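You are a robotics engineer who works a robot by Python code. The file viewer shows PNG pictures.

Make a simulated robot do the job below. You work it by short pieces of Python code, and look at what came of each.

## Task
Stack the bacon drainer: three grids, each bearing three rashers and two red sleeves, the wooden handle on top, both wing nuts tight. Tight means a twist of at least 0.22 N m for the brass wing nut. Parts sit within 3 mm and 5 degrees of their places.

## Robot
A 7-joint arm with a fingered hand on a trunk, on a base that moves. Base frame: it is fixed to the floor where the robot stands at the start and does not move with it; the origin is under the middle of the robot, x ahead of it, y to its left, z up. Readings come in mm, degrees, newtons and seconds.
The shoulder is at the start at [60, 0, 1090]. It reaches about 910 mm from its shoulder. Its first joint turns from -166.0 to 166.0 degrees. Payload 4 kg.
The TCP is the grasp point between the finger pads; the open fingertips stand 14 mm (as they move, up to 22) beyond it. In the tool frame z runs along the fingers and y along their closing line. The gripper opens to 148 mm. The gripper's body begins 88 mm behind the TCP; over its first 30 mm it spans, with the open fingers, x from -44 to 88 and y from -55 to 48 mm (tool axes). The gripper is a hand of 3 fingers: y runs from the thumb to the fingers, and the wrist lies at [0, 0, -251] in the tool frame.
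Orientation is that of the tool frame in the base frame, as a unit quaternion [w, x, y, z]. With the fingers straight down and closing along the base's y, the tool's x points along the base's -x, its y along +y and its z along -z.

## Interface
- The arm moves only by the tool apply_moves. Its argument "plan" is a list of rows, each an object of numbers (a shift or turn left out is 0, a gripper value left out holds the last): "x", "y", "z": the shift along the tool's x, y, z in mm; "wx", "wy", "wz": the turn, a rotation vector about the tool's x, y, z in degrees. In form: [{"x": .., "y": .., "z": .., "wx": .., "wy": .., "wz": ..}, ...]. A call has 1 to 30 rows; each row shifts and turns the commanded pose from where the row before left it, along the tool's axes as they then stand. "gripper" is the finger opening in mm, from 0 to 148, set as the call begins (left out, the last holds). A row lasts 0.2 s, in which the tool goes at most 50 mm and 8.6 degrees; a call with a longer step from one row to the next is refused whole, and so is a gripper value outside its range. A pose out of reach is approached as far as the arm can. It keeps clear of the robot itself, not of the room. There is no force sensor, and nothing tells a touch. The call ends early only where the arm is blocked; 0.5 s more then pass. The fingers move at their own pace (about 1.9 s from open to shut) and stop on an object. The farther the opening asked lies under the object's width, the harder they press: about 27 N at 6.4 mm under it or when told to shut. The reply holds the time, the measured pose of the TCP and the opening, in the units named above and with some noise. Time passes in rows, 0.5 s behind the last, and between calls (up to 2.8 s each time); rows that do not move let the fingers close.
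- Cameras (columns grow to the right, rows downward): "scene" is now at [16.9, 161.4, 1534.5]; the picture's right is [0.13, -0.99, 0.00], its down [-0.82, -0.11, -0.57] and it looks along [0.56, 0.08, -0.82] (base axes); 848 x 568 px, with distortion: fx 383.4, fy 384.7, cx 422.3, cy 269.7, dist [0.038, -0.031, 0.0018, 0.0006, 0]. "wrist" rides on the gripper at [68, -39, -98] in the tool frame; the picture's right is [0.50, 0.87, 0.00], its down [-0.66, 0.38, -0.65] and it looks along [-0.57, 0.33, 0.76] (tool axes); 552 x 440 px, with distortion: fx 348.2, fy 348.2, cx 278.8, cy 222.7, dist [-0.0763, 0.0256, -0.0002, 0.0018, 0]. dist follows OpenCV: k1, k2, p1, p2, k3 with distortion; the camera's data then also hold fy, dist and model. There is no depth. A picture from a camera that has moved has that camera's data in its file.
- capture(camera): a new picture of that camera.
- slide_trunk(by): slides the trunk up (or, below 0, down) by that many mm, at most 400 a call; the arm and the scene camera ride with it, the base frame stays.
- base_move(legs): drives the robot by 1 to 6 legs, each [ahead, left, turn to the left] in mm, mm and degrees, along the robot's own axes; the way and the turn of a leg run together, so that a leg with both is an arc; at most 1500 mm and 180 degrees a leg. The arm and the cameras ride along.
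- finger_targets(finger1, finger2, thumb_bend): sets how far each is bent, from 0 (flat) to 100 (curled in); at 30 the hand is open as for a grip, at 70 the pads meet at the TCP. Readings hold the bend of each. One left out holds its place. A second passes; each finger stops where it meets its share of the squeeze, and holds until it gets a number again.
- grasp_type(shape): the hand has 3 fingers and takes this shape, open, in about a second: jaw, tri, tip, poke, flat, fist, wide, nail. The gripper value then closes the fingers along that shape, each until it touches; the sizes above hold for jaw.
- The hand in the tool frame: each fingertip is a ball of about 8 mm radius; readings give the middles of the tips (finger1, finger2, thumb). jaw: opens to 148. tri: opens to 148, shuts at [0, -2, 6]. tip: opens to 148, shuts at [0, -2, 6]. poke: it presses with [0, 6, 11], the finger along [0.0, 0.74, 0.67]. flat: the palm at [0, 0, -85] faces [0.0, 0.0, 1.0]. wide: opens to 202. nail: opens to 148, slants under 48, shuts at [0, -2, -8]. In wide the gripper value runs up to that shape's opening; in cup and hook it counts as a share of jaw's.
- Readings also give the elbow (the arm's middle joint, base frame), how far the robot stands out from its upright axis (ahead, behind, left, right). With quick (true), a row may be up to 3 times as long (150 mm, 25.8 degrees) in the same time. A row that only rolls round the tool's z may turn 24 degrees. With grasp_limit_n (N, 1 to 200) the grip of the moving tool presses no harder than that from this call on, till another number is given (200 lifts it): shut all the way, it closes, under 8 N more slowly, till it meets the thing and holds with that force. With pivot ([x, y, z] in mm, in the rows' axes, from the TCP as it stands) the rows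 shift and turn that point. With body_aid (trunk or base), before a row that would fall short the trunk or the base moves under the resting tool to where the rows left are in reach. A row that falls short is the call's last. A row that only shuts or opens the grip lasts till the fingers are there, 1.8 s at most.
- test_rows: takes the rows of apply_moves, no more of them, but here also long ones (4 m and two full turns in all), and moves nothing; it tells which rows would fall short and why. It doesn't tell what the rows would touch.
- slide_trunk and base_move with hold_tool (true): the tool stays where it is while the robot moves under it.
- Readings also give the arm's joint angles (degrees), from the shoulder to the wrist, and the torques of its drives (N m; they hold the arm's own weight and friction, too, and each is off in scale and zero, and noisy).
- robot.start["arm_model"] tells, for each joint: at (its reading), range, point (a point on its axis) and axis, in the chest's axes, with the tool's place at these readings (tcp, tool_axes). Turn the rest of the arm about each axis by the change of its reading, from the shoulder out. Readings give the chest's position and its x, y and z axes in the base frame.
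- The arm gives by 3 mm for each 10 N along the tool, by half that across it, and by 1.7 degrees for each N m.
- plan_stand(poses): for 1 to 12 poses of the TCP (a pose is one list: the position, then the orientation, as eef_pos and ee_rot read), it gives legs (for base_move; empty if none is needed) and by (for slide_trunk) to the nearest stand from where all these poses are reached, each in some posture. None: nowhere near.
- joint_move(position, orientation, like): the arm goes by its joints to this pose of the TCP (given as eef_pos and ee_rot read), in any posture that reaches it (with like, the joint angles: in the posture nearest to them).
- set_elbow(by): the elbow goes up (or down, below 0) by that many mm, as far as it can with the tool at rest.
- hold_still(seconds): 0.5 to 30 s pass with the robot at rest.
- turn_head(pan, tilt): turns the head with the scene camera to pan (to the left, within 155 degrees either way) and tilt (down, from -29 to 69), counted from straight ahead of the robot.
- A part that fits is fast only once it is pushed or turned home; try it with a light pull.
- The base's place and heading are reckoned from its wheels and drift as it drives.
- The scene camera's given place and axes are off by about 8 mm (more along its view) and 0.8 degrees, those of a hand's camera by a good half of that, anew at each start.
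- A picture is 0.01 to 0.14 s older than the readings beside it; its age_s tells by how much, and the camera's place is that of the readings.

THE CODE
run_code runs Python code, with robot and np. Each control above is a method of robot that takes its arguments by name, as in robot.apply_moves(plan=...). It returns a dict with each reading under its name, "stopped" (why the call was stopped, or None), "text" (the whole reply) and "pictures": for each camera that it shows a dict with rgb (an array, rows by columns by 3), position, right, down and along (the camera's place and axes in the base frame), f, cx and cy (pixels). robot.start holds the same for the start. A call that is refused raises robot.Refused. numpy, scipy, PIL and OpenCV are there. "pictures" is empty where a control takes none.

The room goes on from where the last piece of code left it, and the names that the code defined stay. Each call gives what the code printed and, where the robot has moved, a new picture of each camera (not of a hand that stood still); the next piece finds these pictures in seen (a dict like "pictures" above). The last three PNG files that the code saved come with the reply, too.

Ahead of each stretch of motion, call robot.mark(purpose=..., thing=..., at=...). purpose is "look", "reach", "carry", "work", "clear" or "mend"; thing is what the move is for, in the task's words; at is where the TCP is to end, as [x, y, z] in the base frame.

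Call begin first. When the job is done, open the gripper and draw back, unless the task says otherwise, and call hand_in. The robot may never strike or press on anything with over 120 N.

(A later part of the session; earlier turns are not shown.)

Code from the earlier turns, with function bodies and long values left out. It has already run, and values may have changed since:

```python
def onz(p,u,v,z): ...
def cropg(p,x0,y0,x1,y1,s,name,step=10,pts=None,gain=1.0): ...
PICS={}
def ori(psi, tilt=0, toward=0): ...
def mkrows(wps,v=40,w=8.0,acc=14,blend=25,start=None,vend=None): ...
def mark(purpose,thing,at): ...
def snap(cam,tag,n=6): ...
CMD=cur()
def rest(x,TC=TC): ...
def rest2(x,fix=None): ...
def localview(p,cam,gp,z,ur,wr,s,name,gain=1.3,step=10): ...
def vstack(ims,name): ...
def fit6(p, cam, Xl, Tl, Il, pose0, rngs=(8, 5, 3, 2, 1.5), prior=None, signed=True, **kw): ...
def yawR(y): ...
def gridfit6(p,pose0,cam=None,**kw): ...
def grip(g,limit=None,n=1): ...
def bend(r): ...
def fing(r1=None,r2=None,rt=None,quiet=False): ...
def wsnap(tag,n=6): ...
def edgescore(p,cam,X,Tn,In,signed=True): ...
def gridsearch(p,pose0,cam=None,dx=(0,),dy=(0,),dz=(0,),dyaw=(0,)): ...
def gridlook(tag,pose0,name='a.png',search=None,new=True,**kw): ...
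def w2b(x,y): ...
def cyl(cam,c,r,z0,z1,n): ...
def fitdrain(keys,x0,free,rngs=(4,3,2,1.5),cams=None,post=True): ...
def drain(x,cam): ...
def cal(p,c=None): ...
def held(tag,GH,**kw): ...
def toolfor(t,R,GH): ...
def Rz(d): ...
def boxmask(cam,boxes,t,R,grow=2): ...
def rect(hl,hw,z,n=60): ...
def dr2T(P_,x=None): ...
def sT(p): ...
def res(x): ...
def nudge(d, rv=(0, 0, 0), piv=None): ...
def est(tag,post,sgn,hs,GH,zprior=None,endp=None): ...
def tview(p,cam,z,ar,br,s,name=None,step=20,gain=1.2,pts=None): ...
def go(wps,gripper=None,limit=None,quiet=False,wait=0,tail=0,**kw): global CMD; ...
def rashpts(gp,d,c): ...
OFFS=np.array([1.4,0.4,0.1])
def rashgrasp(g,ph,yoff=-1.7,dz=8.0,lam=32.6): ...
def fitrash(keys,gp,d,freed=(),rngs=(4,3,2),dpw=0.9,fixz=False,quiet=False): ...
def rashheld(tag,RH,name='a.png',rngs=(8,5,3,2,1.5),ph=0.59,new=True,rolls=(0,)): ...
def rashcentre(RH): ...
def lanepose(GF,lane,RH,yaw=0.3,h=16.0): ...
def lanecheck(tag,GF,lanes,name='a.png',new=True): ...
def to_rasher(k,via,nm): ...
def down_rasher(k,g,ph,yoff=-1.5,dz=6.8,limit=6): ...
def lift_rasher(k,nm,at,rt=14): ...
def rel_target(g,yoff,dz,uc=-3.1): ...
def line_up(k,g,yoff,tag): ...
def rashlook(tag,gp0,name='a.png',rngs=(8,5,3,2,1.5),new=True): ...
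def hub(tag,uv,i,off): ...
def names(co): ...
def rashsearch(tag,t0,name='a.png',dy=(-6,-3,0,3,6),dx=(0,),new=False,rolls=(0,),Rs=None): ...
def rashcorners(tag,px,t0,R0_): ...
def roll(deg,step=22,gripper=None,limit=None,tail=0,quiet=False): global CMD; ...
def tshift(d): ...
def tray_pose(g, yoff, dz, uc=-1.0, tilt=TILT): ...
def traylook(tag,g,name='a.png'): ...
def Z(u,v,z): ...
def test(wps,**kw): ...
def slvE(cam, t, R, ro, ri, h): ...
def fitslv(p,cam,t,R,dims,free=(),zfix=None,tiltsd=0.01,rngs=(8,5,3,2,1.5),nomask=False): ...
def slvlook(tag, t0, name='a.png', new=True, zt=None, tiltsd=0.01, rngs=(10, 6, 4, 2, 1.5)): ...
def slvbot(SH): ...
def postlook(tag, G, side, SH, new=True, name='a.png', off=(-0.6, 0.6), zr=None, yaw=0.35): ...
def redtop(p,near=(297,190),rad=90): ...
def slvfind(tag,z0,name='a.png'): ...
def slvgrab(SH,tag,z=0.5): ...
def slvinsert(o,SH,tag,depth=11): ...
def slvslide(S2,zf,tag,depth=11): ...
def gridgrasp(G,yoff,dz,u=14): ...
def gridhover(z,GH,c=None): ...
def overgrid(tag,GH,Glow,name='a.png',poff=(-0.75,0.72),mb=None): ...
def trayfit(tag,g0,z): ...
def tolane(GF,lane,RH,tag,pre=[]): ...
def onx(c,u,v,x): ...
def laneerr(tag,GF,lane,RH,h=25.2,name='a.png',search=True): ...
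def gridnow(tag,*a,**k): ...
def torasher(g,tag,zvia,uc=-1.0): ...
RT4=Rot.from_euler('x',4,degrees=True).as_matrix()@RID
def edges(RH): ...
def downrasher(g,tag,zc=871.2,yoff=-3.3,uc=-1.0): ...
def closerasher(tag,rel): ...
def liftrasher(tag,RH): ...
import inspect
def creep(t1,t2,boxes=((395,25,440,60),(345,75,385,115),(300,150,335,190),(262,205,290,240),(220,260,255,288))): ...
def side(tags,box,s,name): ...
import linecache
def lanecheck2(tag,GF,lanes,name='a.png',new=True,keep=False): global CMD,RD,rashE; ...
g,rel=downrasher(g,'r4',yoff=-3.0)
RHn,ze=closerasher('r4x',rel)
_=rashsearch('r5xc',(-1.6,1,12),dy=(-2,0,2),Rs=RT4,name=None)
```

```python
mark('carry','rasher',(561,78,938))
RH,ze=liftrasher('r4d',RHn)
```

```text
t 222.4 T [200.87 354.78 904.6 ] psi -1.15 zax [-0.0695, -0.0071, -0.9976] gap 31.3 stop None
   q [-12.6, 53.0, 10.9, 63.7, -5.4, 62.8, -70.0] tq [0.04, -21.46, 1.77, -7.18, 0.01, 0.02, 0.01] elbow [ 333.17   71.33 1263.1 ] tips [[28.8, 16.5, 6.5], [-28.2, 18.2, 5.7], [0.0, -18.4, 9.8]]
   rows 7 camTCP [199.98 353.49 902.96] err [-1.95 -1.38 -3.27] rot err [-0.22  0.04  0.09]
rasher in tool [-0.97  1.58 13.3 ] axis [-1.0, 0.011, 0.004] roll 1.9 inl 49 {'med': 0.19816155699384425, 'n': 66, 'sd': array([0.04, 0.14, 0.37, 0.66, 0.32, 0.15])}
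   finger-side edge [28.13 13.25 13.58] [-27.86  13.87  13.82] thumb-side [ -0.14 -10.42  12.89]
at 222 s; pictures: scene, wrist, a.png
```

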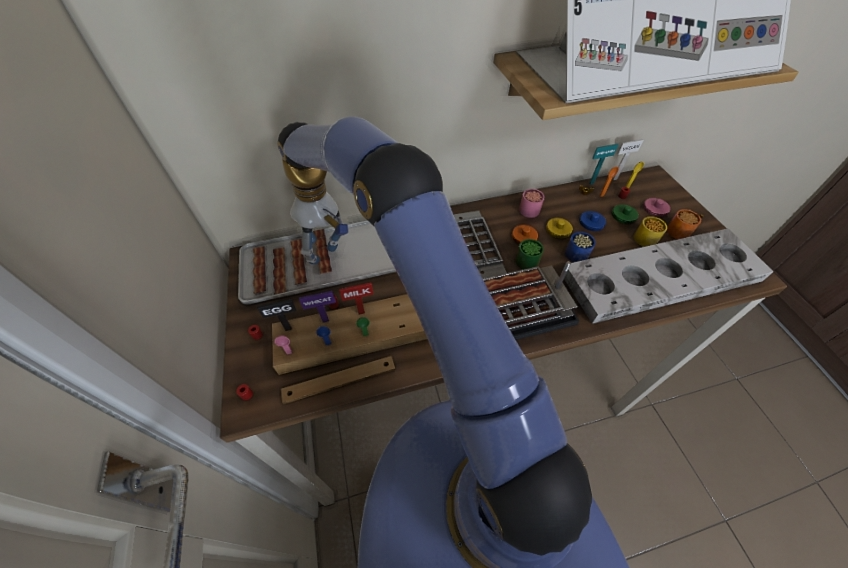

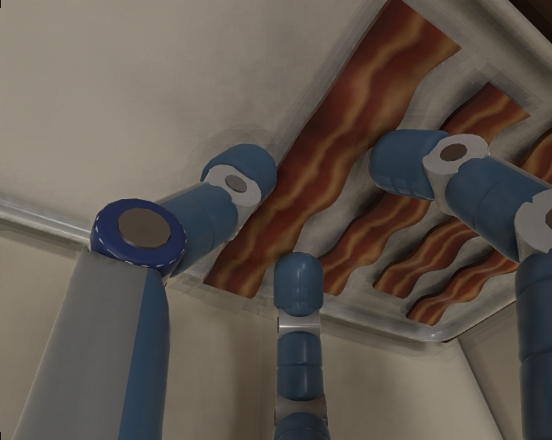

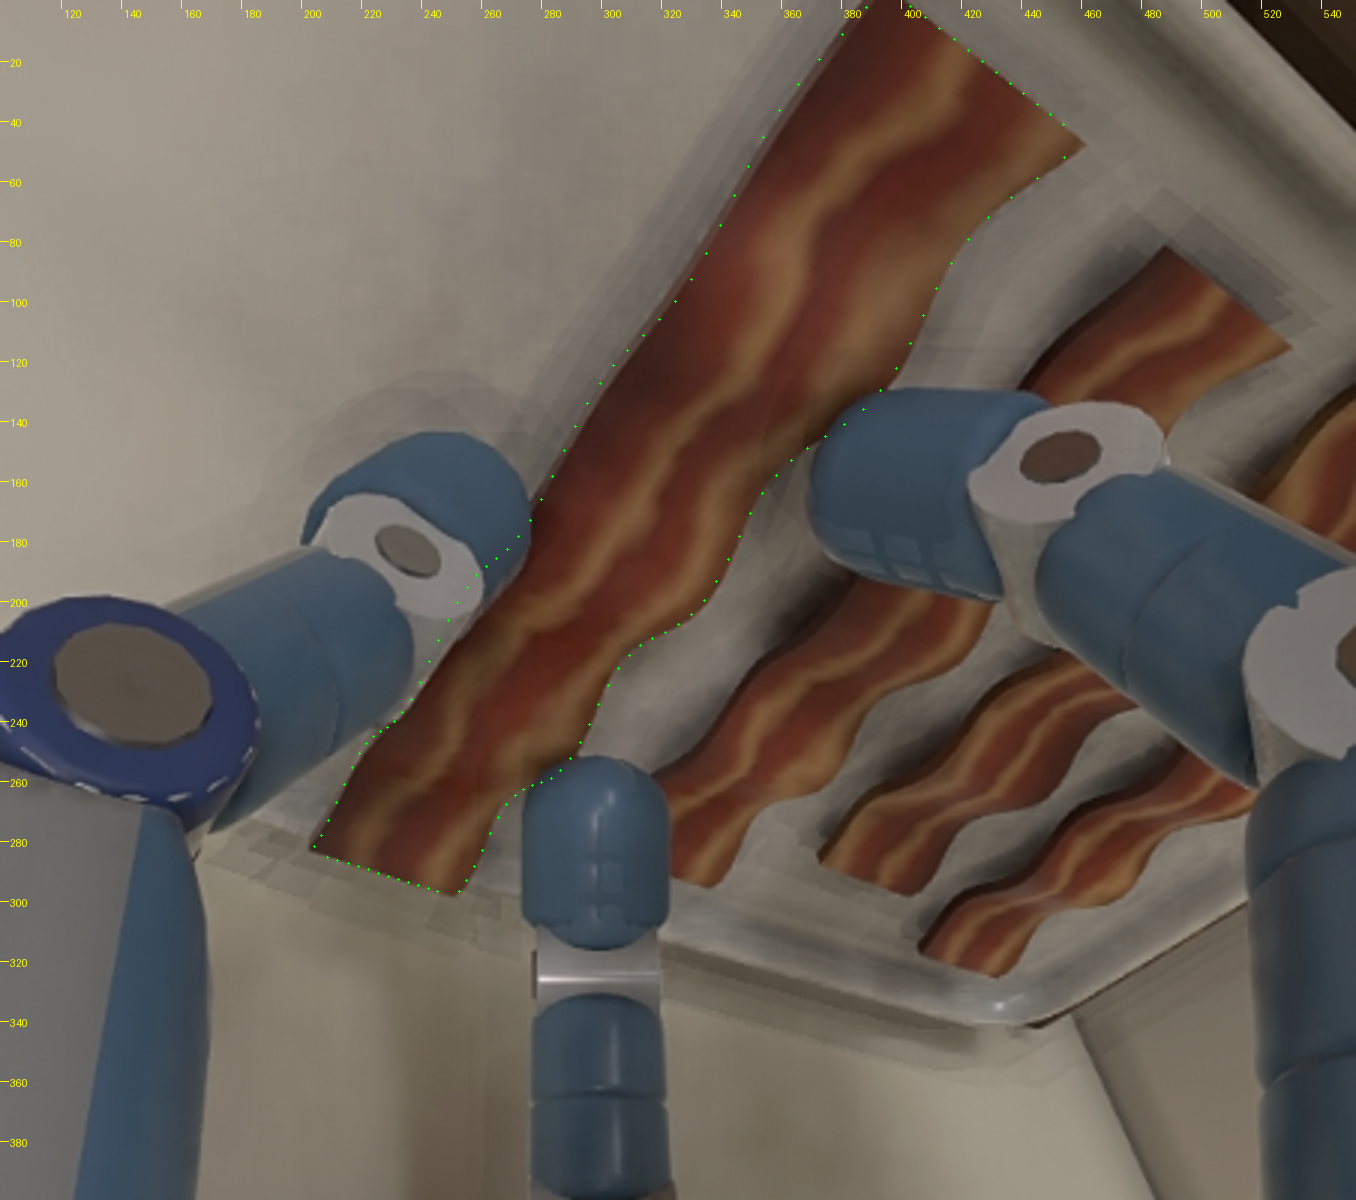

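```python
GF2=np.array([562.2,115.8,910.4])
RH,t,e=tolane(GF2,-1,RH,'p4',pre=[(np.array([370,342,925.]),ori(12,2,-90),36),(np.array([480,300,950.]),ori(40),38)])
print(e); edges(RH)
```

```text
t 227.0 T [558.45  82.05 946.3 ] psi 90.31 zax [0.0, 0.0, -1.0] gap 30.6 stop None
   q [12.4, 10.0, -16.9, 129.5, 4.5, 40.9, -32.5] tq [0.71, -9.37, 0.05, -5.24, 0.02, -0.08, -0.07] elbow [ 432.46 -120.78 1416.6 ] tips [[28.8, 16.5, 6.5], [-28.2, 18.2, 5.7], [0.0, -18.4, 9.8]]
   rows 22 camTCP [558.83  80.27 944.41] err [-1.17  0.31 -1.89] rot err [ 0.11 -0.11  0.  ]
rasher in tool [-1.08  1.49 14.  ] axis [-1.0, 0.005, -0.0] roll 0.3 inl 53 {'med': 0.15001055790654846, 'n': 66, 'sd': array([0.04, 0.15, 0.32, 0.49, 0.3 , 0.14])}
grid (command frame) [563.52 115.2  911.94] yaw 0.35 {'med': 0.17571770258874772, 'n': 128, 'sd': array([0.04, 0.07, 0.13, 0.09, 0.09, 0.06])}
  rasher in grid [ -1.11 -33.41  34.43] yaw -0.41
[-1.24  0.63  9.27]
   finger-side edge [28.06 13.35 14.07] [-27.94  13.62  14.05] thumb-side [ -0.06 -10.52  13.93]
at 227 s; pictures: scene, wrist, a.png
```

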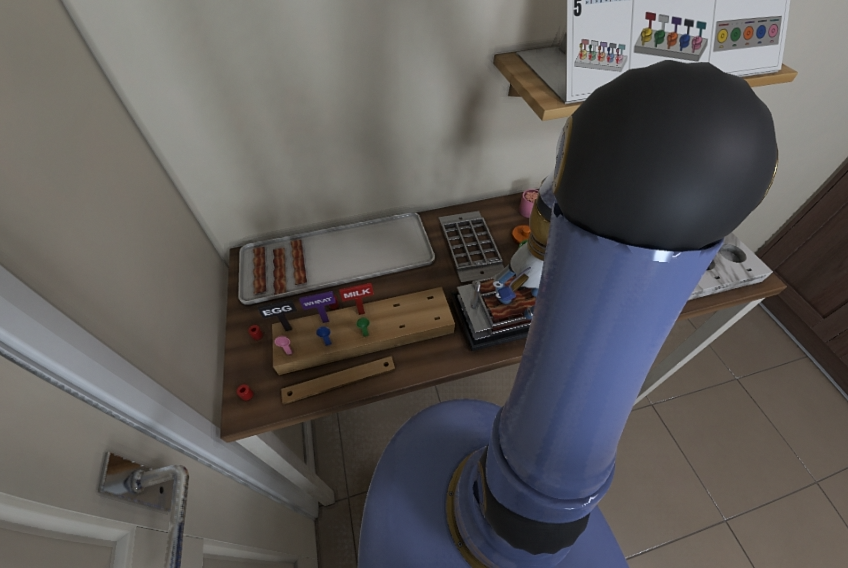

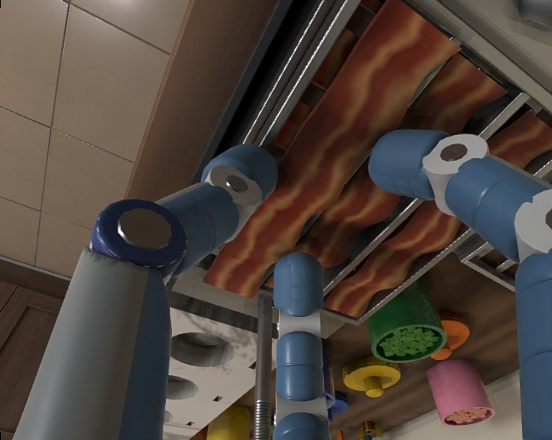

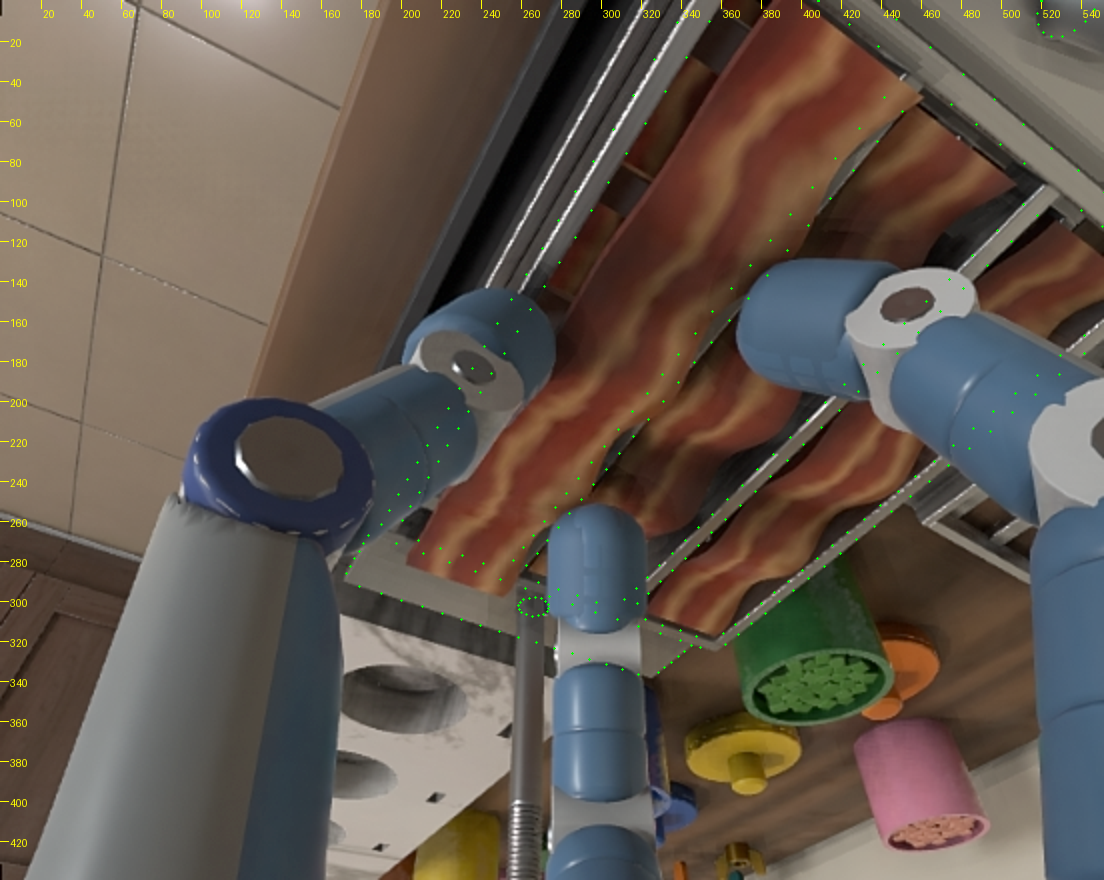

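```python
go([(*nudge([1.0,-1.0,-4.4],rv=(0,0,0.4)),3)],tail=1)
wsnap('p4b'); RH,t,e=laneerr('p4b',t,-1,RH,h=29.8,search=False,name=None)
if abs(e[0])<1.5 and -1.8<e[1]<0.9 and abs(e[2])<1.2:
    mark('clear','rasher',CMD[0]+[0,0,16]); fing(52,52,23); t,yw=lanecheck2('p4c',t,(-1,0))
```

```text
t 228.2 T [560.73  79.11 941.4 ] psi 89.83 zax [0.0004, 0.0028, -1.0] gap 30.6 stop None
   q [12.7, 10.5, -16.8, 129.9, 4.8, 40.1, -33.5] tq [0.26, -9.7, 0.13, -5.52, 0.03, -0.05, -0.02] elbow [ 432.94 -119.46 1413.7 ] tips [[28.8, 16.5, 6.5], [-28.2, 18.2, 5.7], [0.0, -18.4, 9.8]]
   rows 5 camTCP [559.75  79.42 939.19] err [-1.24  0.46 -2.71] rot err [ 0.1  -0.01  0.13]
grid (command frame) [563.58 115.92 911.84] yaw 0.31 {'med': 0.1477327320672127, 'n': 127, 'sd': array([0.05, 0.07, 0.11, 0.08, 0.08, 0.06])}
  rasher in grid [ -0.24 -35.11  30.14] yaw 0.16
error [-0.3  -1.09  0.36]
t 229.5 T [560.63  79.13 941.5 ] psi 89.83 zax [0.0004, 0.0028, -1.0] gap 51.9 stop None
   q [12.7, 10.5, -16.8, 129.9, 4.8, 40.1, -33.5] tq [0.48, -9.86, 0.1, -5.36, 0.01, -0.02, -0.04] elbow [ 433.3  -122.58 1414.7 ] tips [[43.8, 26.4, 5.5], [-45.2, 25.5, 6.6], [-0.1, -25.1, 6.7]]
   bend [47.0, 46.0, 61.0] camTCP [559.67  79.47 939.31] err [-1.33  0.51 -2.59] rot err [ 0.12 -0.02  0.13]
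grid (command frame) [563.57 115.88 911.57] yaw 0.32 {'med': 0.15735715652007767, 'n': 221, 'sd': array([0.05, 0.05, 0.08, 0.06, 0.06, 0.04])}
lane -1 offset [-0.27 -0.18  0.  ] yaw 0.19 inl 72 | free z [-0.28 -0.41  0.43]
lane 0 offset [-0.03  0.12  0.  ] yaw 0.18 inl 52 | free z [-0.03 -0.1   0.33]
at 229 s; pictures: scene, wrist, a.png
```

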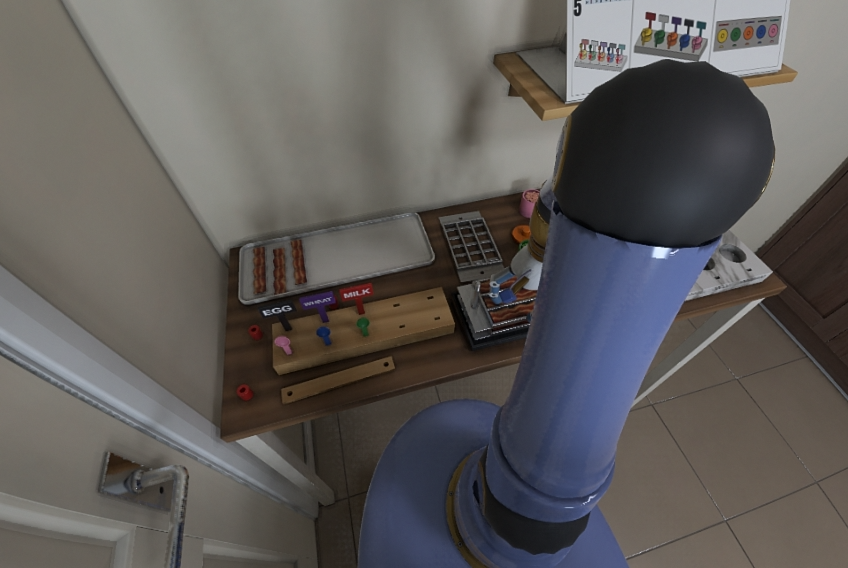

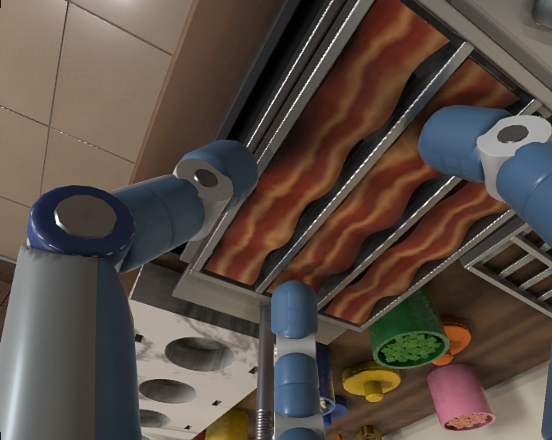

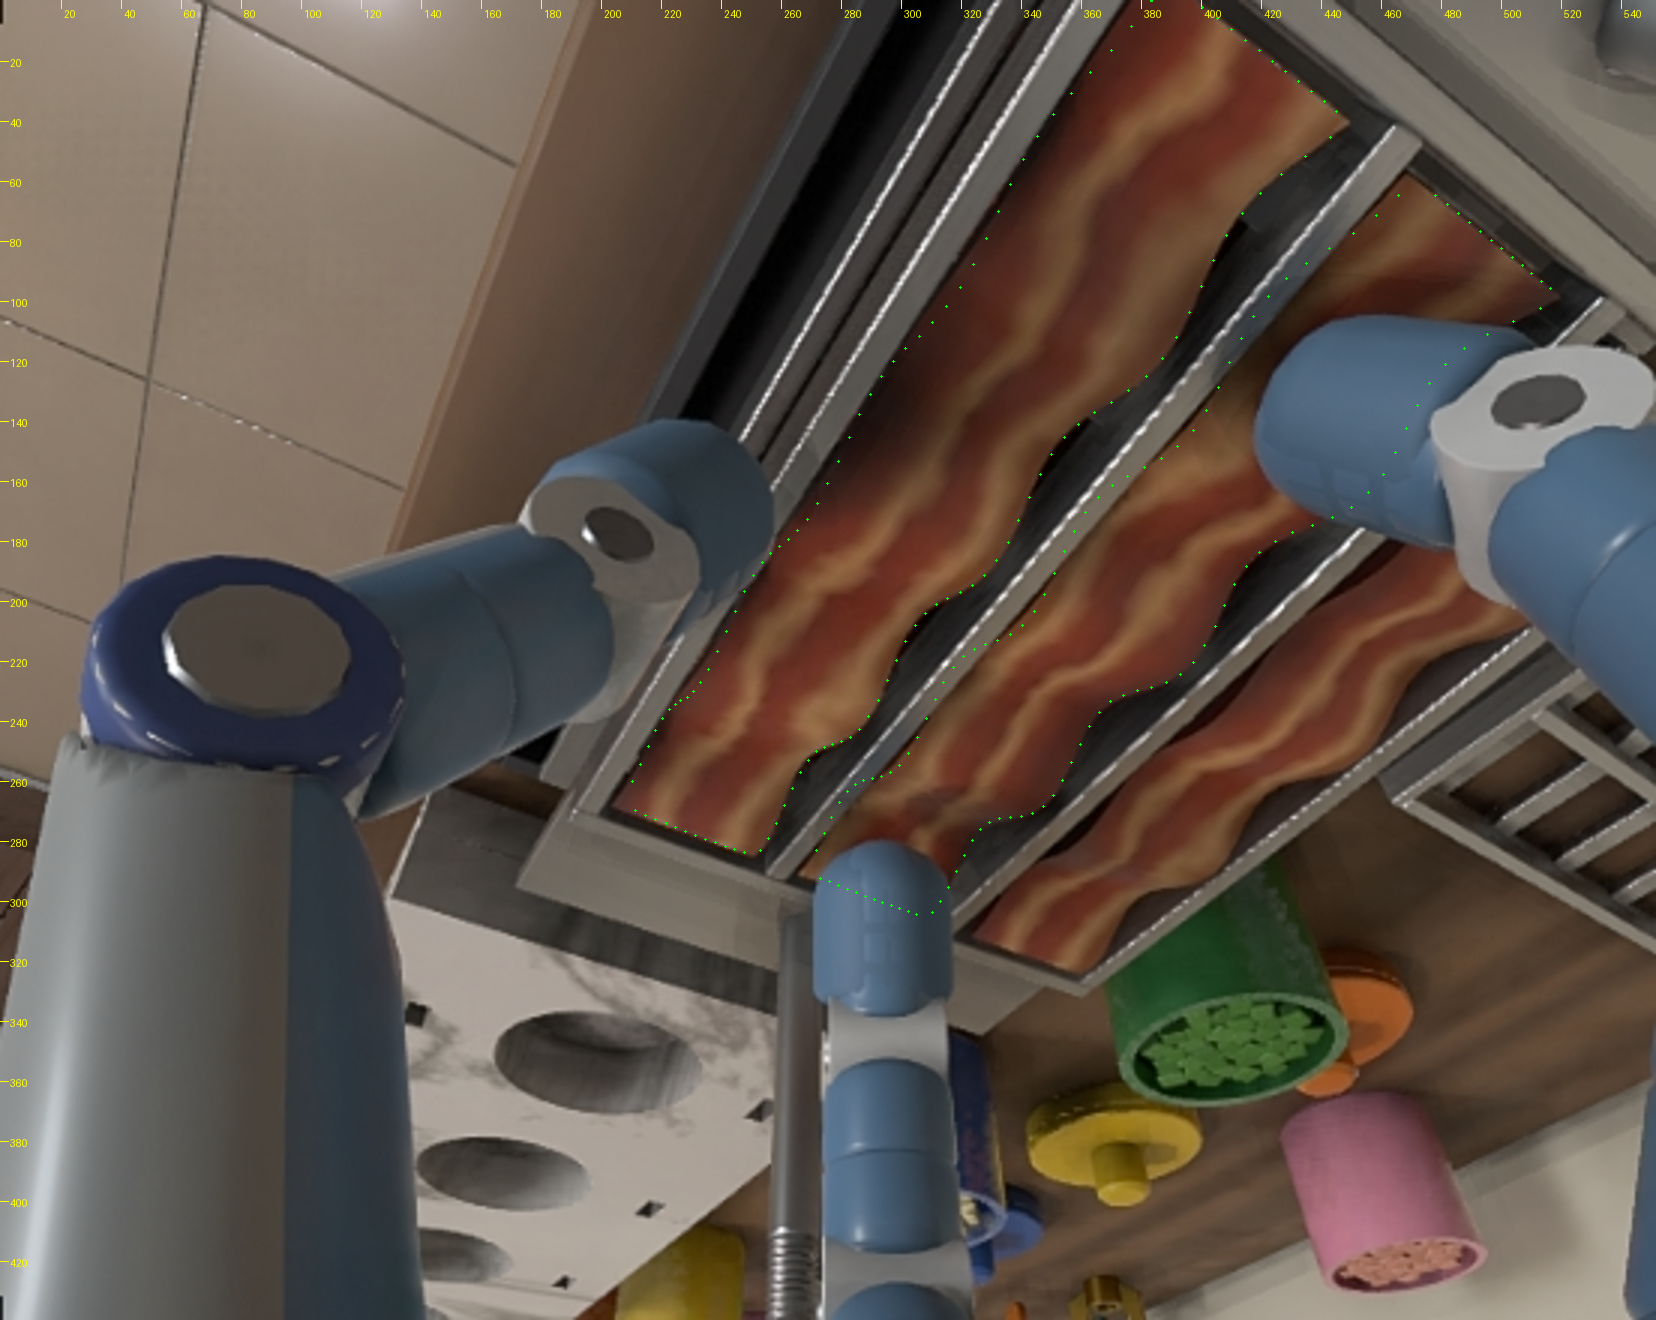

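```python
ks=[k for k in linecache.cache if k.startswith('code')]; ks.sort(key=lambda k:int(k[4:]))
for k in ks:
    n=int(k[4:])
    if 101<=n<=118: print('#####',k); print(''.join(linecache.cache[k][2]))
```

```text
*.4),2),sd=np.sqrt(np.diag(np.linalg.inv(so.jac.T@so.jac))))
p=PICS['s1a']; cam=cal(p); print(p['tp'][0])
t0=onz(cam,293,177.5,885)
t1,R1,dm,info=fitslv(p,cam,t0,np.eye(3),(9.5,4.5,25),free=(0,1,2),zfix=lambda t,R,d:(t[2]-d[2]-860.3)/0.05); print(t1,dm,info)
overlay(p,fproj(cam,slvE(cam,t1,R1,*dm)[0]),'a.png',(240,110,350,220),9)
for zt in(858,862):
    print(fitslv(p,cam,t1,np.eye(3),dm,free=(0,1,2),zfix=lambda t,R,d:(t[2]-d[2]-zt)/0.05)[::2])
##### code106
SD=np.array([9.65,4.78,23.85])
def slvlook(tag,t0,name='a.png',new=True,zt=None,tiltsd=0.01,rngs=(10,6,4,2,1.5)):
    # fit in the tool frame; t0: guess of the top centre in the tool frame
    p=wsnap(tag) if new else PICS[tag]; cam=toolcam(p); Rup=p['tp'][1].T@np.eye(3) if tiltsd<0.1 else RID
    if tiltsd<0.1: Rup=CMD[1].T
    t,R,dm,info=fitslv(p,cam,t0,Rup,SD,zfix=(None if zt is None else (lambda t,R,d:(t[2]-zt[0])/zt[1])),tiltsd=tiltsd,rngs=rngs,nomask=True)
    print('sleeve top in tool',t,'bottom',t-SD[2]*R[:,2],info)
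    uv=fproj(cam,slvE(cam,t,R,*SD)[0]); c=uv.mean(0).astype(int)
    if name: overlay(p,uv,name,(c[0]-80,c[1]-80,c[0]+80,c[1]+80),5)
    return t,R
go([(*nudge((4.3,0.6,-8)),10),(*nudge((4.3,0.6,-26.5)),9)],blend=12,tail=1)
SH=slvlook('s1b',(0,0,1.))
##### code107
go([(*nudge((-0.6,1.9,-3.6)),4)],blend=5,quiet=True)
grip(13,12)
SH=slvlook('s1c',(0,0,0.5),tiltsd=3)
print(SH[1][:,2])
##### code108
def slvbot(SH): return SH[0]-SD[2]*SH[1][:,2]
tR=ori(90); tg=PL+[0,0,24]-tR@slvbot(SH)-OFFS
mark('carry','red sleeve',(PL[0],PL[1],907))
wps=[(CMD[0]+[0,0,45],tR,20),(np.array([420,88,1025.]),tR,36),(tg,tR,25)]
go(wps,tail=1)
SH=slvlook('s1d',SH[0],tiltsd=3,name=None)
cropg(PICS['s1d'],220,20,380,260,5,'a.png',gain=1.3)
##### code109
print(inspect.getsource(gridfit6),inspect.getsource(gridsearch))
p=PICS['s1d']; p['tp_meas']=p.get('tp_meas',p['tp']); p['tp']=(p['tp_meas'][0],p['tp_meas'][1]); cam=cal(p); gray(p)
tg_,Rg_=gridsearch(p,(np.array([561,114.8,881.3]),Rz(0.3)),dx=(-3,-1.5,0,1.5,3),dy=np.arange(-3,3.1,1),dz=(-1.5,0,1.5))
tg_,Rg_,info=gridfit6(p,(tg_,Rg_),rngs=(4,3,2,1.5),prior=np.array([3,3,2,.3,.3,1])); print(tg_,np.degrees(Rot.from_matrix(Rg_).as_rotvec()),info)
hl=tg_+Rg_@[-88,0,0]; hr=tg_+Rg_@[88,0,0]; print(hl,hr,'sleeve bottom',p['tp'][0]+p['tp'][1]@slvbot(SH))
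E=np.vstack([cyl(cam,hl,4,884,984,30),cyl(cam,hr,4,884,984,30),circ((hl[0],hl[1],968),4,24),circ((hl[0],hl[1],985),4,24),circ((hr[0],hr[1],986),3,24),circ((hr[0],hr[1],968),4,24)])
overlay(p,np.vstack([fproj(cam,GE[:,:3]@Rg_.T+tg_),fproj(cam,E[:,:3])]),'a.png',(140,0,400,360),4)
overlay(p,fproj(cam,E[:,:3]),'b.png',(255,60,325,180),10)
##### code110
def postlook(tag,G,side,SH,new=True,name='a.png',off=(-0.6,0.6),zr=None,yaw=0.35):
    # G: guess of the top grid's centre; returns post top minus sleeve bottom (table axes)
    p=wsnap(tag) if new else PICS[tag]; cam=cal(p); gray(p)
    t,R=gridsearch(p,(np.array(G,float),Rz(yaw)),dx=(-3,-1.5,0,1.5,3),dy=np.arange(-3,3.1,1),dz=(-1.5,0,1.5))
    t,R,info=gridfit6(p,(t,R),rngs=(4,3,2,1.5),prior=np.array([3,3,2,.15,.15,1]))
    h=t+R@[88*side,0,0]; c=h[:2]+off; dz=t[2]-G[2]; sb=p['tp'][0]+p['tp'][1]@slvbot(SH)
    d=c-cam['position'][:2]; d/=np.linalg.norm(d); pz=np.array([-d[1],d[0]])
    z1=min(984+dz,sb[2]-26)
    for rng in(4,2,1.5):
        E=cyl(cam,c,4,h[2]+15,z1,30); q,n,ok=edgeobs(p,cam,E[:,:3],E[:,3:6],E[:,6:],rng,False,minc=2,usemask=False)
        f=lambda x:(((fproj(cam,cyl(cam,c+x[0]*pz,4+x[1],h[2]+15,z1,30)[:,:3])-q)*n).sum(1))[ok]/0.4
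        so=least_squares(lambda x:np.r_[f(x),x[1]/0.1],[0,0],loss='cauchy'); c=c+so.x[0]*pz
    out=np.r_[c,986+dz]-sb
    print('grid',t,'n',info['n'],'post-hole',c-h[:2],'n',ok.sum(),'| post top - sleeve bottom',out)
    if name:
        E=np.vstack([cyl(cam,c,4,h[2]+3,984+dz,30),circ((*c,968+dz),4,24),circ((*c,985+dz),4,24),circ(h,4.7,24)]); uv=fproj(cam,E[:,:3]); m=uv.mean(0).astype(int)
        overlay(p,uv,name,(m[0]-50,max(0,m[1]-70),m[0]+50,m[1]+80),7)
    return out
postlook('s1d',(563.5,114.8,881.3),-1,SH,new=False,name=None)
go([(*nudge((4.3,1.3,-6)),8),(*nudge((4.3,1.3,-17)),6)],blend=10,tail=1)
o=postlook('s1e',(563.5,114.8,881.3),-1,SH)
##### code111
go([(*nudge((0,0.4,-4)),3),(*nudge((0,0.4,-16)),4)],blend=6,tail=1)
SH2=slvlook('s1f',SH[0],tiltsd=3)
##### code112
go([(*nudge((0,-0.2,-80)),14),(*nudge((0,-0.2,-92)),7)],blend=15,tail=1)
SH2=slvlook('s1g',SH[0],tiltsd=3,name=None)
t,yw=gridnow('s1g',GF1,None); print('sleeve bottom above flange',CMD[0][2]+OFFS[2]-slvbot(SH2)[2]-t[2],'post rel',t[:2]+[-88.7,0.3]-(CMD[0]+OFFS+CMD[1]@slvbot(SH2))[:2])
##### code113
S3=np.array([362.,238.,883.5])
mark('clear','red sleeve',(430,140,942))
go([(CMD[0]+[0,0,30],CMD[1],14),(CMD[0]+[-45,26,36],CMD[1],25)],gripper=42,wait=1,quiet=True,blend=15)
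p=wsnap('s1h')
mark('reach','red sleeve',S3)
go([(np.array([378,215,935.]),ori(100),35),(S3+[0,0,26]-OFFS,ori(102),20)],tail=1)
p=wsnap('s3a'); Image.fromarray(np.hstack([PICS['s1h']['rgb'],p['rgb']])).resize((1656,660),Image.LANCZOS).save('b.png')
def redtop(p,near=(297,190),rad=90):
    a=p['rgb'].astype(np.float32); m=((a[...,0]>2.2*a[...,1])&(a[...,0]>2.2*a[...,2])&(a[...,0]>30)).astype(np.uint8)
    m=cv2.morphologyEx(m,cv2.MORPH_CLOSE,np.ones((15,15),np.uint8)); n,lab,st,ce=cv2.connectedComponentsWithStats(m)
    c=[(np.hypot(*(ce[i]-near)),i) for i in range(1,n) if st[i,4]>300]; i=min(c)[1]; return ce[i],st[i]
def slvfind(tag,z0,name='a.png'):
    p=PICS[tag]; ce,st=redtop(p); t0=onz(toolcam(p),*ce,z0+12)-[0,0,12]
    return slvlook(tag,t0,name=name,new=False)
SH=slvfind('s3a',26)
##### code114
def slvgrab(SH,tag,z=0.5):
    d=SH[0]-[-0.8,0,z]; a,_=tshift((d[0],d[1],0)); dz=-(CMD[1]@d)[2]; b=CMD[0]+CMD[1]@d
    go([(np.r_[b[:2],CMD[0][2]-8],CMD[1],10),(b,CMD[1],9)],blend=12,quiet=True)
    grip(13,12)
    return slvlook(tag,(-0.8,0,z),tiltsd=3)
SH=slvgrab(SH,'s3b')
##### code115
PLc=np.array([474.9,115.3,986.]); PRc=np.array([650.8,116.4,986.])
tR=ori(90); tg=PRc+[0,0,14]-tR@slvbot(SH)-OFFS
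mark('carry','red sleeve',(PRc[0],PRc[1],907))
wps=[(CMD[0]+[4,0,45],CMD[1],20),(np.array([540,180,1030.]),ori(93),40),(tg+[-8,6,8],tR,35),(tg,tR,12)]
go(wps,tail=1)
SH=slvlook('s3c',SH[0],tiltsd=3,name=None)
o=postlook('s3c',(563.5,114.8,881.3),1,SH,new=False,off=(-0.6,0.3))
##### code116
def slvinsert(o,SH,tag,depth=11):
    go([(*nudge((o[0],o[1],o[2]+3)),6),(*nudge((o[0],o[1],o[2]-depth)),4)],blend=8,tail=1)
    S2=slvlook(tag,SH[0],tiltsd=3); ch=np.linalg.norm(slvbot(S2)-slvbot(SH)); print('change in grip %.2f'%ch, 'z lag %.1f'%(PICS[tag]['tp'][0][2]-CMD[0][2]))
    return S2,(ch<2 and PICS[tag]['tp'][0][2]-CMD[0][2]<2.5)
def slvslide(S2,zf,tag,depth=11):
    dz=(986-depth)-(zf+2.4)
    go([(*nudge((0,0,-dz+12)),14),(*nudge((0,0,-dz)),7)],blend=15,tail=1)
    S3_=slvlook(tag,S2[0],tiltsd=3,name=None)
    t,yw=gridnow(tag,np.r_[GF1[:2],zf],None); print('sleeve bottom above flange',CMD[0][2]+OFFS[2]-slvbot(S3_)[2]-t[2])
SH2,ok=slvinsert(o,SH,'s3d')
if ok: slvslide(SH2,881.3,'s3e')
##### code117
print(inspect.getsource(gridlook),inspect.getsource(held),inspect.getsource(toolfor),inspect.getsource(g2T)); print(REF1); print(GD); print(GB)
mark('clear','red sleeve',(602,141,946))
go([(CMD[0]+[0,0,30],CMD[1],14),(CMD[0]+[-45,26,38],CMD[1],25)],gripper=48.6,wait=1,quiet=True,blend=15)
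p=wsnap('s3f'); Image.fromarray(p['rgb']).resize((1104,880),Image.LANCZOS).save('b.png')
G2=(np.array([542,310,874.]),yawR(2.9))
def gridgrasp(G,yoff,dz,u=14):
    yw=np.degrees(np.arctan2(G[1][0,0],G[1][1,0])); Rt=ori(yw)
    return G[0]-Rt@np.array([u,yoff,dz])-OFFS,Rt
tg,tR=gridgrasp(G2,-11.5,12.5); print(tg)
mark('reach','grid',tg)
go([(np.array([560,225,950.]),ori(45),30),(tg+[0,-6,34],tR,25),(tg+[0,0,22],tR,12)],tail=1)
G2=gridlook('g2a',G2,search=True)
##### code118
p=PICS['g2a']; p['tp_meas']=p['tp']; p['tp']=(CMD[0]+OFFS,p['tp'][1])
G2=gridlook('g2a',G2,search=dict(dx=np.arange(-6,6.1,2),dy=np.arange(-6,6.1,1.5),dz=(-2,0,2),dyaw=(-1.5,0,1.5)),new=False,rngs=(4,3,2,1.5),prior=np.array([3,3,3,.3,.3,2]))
at 229 s; pictures: none, as the robot has not moved
```

```python
p=snap('scene','c4s',8)
cropg(p,225,265,385,410,8,'a.png',gain=1.4)
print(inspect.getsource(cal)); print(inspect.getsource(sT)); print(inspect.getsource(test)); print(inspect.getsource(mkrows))
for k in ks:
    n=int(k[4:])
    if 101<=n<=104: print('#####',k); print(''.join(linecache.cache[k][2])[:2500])
```

```text
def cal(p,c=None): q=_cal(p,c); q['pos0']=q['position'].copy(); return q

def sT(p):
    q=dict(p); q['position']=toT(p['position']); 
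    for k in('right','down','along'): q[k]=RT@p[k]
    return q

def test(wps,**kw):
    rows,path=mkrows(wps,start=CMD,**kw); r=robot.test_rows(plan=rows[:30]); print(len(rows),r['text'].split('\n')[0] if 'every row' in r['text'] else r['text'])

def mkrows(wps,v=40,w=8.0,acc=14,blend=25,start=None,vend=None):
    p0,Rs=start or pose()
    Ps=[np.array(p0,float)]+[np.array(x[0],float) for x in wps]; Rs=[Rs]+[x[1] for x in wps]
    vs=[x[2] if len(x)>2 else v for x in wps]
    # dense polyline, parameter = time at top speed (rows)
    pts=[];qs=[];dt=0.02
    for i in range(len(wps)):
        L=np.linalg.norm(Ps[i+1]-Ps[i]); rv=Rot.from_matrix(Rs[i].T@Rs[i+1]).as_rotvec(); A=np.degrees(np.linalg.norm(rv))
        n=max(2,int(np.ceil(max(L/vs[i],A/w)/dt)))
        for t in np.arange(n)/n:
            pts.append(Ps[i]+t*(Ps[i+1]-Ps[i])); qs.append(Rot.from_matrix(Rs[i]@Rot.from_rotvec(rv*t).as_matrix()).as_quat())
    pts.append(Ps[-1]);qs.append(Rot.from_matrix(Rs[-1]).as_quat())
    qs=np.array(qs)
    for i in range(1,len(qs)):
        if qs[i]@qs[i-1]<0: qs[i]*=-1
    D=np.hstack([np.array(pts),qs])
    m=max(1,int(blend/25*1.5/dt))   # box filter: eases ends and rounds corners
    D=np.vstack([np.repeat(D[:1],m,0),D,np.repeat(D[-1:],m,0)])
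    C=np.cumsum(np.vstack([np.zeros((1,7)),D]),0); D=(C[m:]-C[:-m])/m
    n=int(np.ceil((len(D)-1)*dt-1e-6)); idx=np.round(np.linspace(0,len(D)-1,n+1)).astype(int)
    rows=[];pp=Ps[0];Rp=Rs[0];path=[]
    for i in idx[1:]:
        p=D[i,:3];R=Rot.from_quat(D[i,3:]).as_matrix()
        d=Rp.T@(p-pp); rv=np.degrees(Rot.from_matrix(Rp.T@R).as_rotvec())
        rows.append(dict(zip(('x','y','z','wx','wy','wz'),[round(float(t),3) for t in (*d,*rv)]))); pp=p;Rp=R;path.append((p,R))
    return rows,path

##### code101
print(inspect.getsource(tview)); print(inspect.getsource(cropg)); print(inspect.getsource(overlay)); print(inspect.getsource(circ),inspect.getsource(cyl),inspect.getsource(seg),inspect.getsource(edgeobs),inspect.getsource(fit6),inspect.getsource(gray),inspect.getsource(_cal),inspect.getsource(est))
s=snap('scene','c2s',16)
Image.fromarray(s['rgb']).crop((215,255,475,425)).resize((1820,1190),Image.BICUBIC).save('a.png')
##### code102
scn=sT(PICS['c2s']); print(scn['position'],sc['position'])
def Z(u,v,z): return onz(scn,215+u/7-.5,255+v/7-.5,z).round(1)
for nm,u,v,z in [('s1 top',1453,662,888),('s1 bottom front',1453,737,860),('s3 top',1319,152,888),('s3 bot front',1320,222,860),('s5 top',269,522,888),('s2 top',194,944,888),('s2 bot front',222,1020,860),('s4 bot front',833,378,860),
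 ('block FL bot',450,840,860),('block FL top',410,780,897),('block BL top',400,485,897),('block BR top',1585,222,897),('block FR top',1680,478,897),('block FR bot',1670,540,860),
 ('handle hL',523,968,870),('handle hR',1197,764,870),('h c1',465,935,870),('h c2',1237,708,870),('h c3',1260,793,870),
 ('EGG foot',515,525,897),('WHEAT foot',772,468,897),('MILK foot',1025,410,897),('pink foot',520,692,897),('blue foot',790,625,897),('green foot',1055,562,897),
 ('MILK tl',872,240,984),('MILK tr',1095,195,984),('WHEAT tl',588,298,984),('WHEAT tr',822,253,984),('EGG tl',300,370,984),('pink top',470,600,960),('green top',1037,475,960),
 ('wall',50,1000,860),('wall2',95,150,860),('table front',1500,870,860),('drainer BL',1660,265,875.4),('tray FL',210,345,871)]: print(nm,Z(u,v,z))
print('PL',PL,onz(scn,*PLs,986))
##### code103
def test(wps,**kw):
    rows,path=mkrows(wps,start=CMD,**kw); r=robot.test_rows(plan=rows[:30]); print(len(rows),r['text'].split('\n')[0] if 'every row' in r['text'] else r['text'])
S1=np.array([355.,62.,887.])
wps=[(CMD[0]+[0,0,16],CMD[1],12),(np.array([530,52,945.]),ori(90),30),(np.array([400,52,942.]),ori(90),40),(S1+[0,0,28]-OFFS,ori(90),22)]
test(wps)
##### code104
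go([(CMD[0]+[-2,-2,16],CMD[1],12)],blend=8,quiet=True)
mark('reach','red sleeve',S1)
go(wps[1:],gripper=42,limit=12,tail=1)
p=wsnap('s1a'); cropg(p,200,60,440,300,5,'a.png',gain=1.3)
at 229 s; pictures: a.png
```

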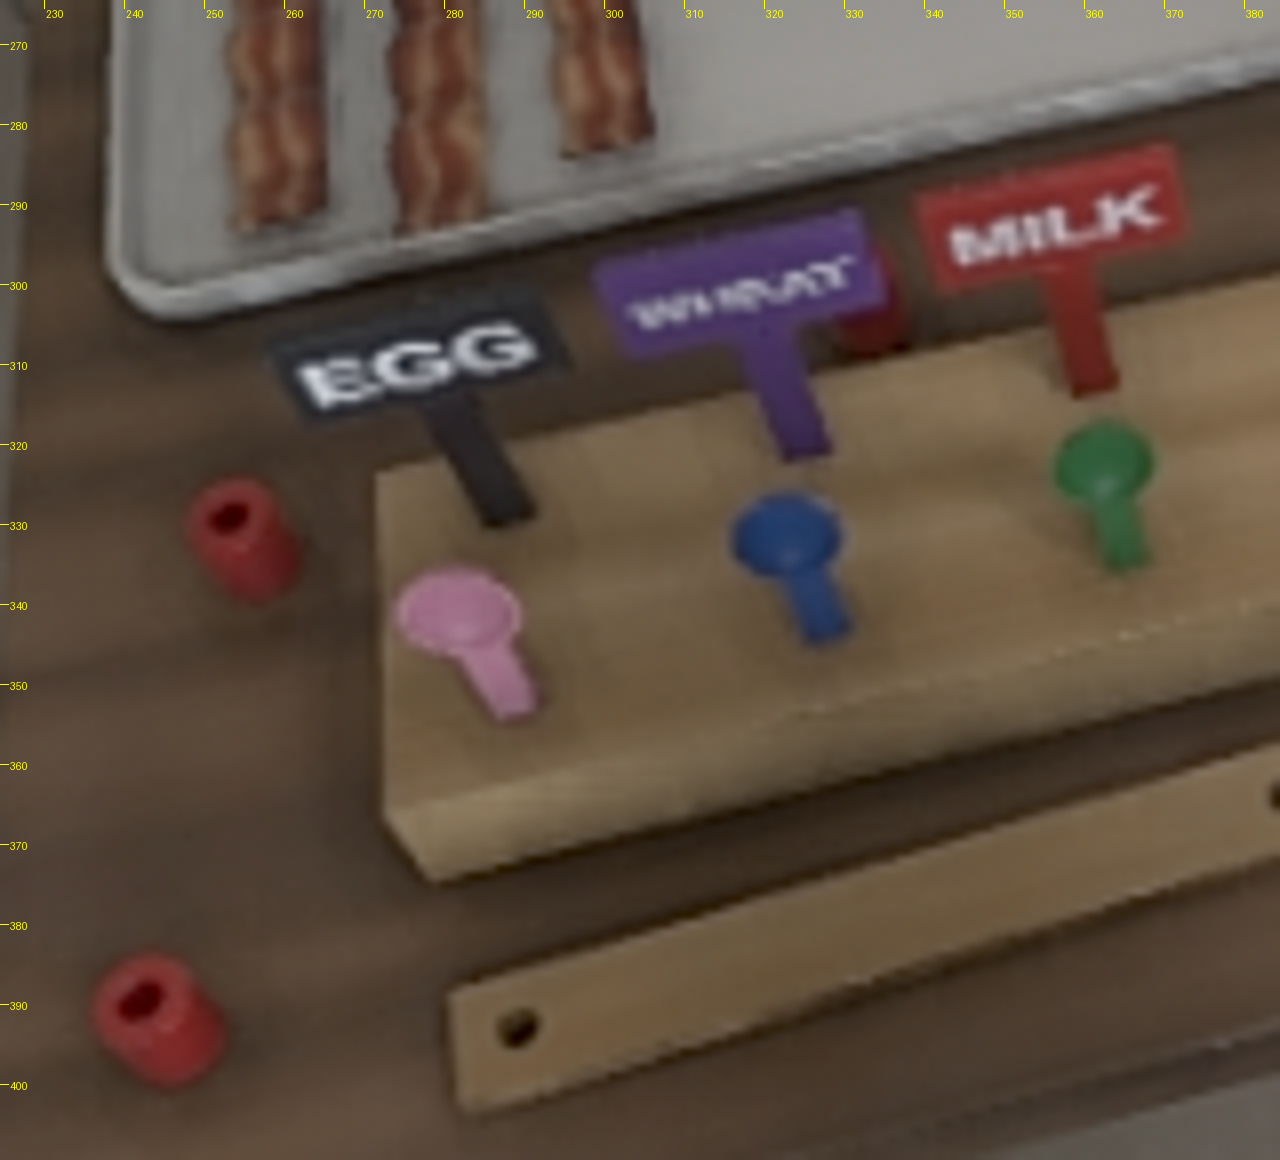

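```python
S4=np.array([207.,224.,883.5])
wps=[(CMD[0]+[2,4,22],CMD[1],14),(np.array([535,190,975.]),ori(96),35),(np.array([400,256,958.]),ori(122),42),(S4+[22,20,46],ori(148),42),(S4+[0,6,28]-OFFS,ori(150),18)]
test(wps)
mark('reach','red sleeve',S4)
go(wps,gripper=40,limit=12,tail=1,wait=0)
p=wsnap('s4a'); SH=slvfind('s4a',28)
```

```text
16 every row is in reach
t 233.2 T [205.07 233.   910.5 ] psi 149.99 zax [0.0002, -0.002, -1.0] gap 38.7 stop None
   q [-37.9, 35.3, -18.5, 97.5, 13.9, 49.5, 73.0] tq [0.88, -17.02, -1.11, -5.7, 0.13, -0.08, -0.07] elbow [ 274.96  -26.1  1345.1 ] tips [[24.1, 14.0, 5.8], [-24.4, 14.5, 5.7], [0.1, -28.6, 6.4]]
   rows 17 camTCP [205.13 231.63 909.46] err [-0.47  2.03 -1.94] rot err [-0.09 -0.16  0.01]
sleeve top in tool [-10.56  -4.11  28.74] bottom [-10.56  -4.11  52.59] {'n': 87, 'med': 0.37, 'sd': array([0.19, 0.11, 0.31, 0.01, 0.01])}
at 233 s; pictures: scene, wrist, a.png
```

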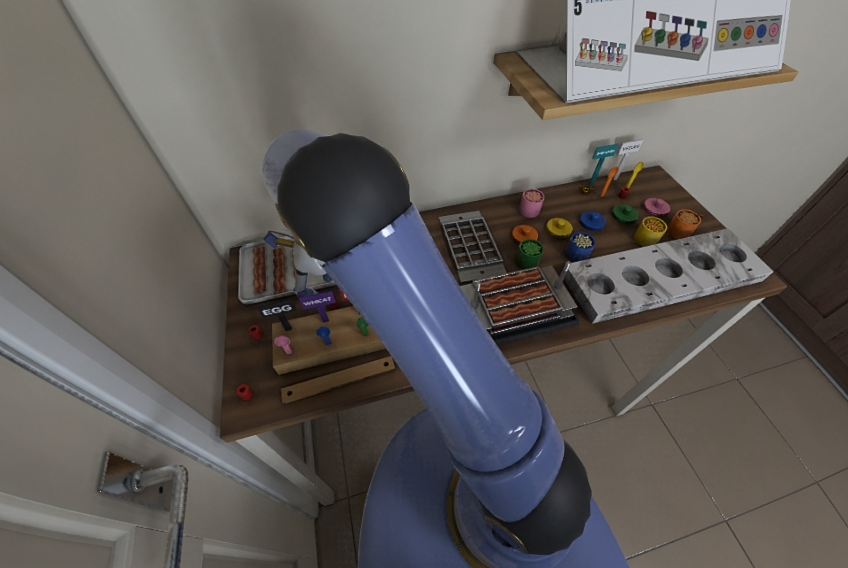

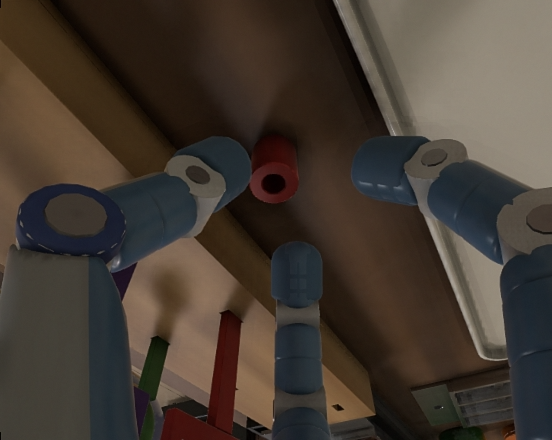

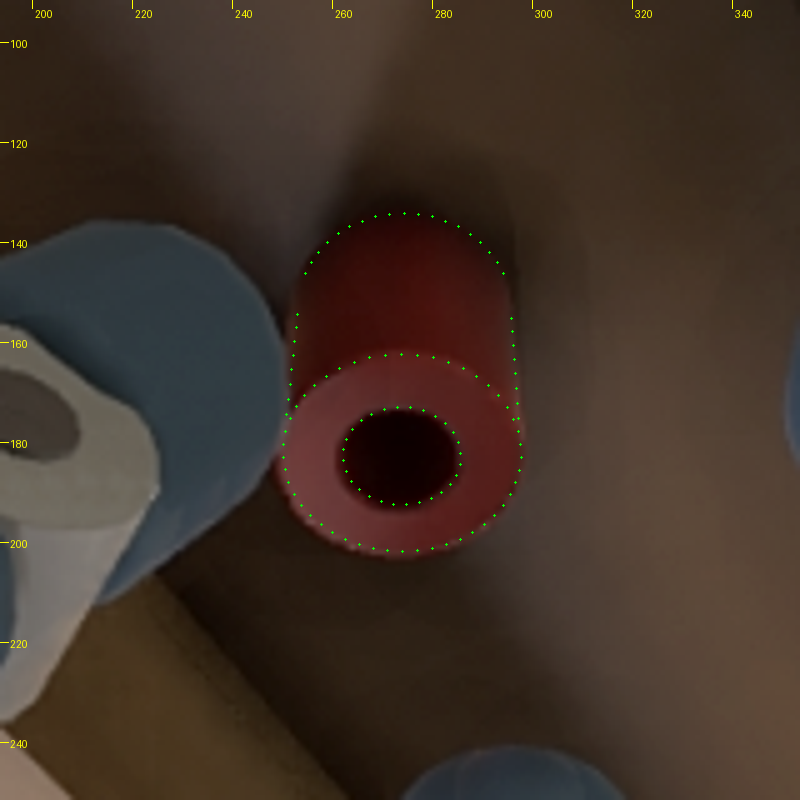

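```python
SH=slvlook('s4a',SH[0]+[0.3,-0.3,-2],new=False,zt=(26.0,0.7),rngs=(3,2,1.5))
p=PICS['s4a']; cam=cal(p); tp,Rt=p['tp']; print('sleeve T',tp+Rt@SH[0])
cropg(p,100,250,400,440,5,'b.png',gain=1.6)
for nm,u,v,z in [('MILK foot',230,317,897),('green foot',160,340,897),('block top edge',232,268,897),('block top edge',60,80,897),('block bottom edge',245,236,860),('block bottom edge',100,85,860)]: print(nm,onz(cam,u,v,z))
```

```text
sleeve top in tool [-10.48  -4.16  28.6 ] bottom [-10.48  -4.16  52.45] {'n': 87, 'med': 0.39, 'sd': array([0.19, 0.11, 0.31, 0.01, 0.01])}
sleeve T [206.85 220.42 880.88]
MILK foot [256.9  165.42 897.  ]
green foot [256.4  117.88 897.  ]
block top edge [226.69 187.87 897.  ]
block top edge [134.62 190.58 897.  ]
block bottom edge [241.36 181.79 860.  ]
block bottom edge [143.33 176.78 860.  ]
at 233 s; pictures: a.png, b.png
```

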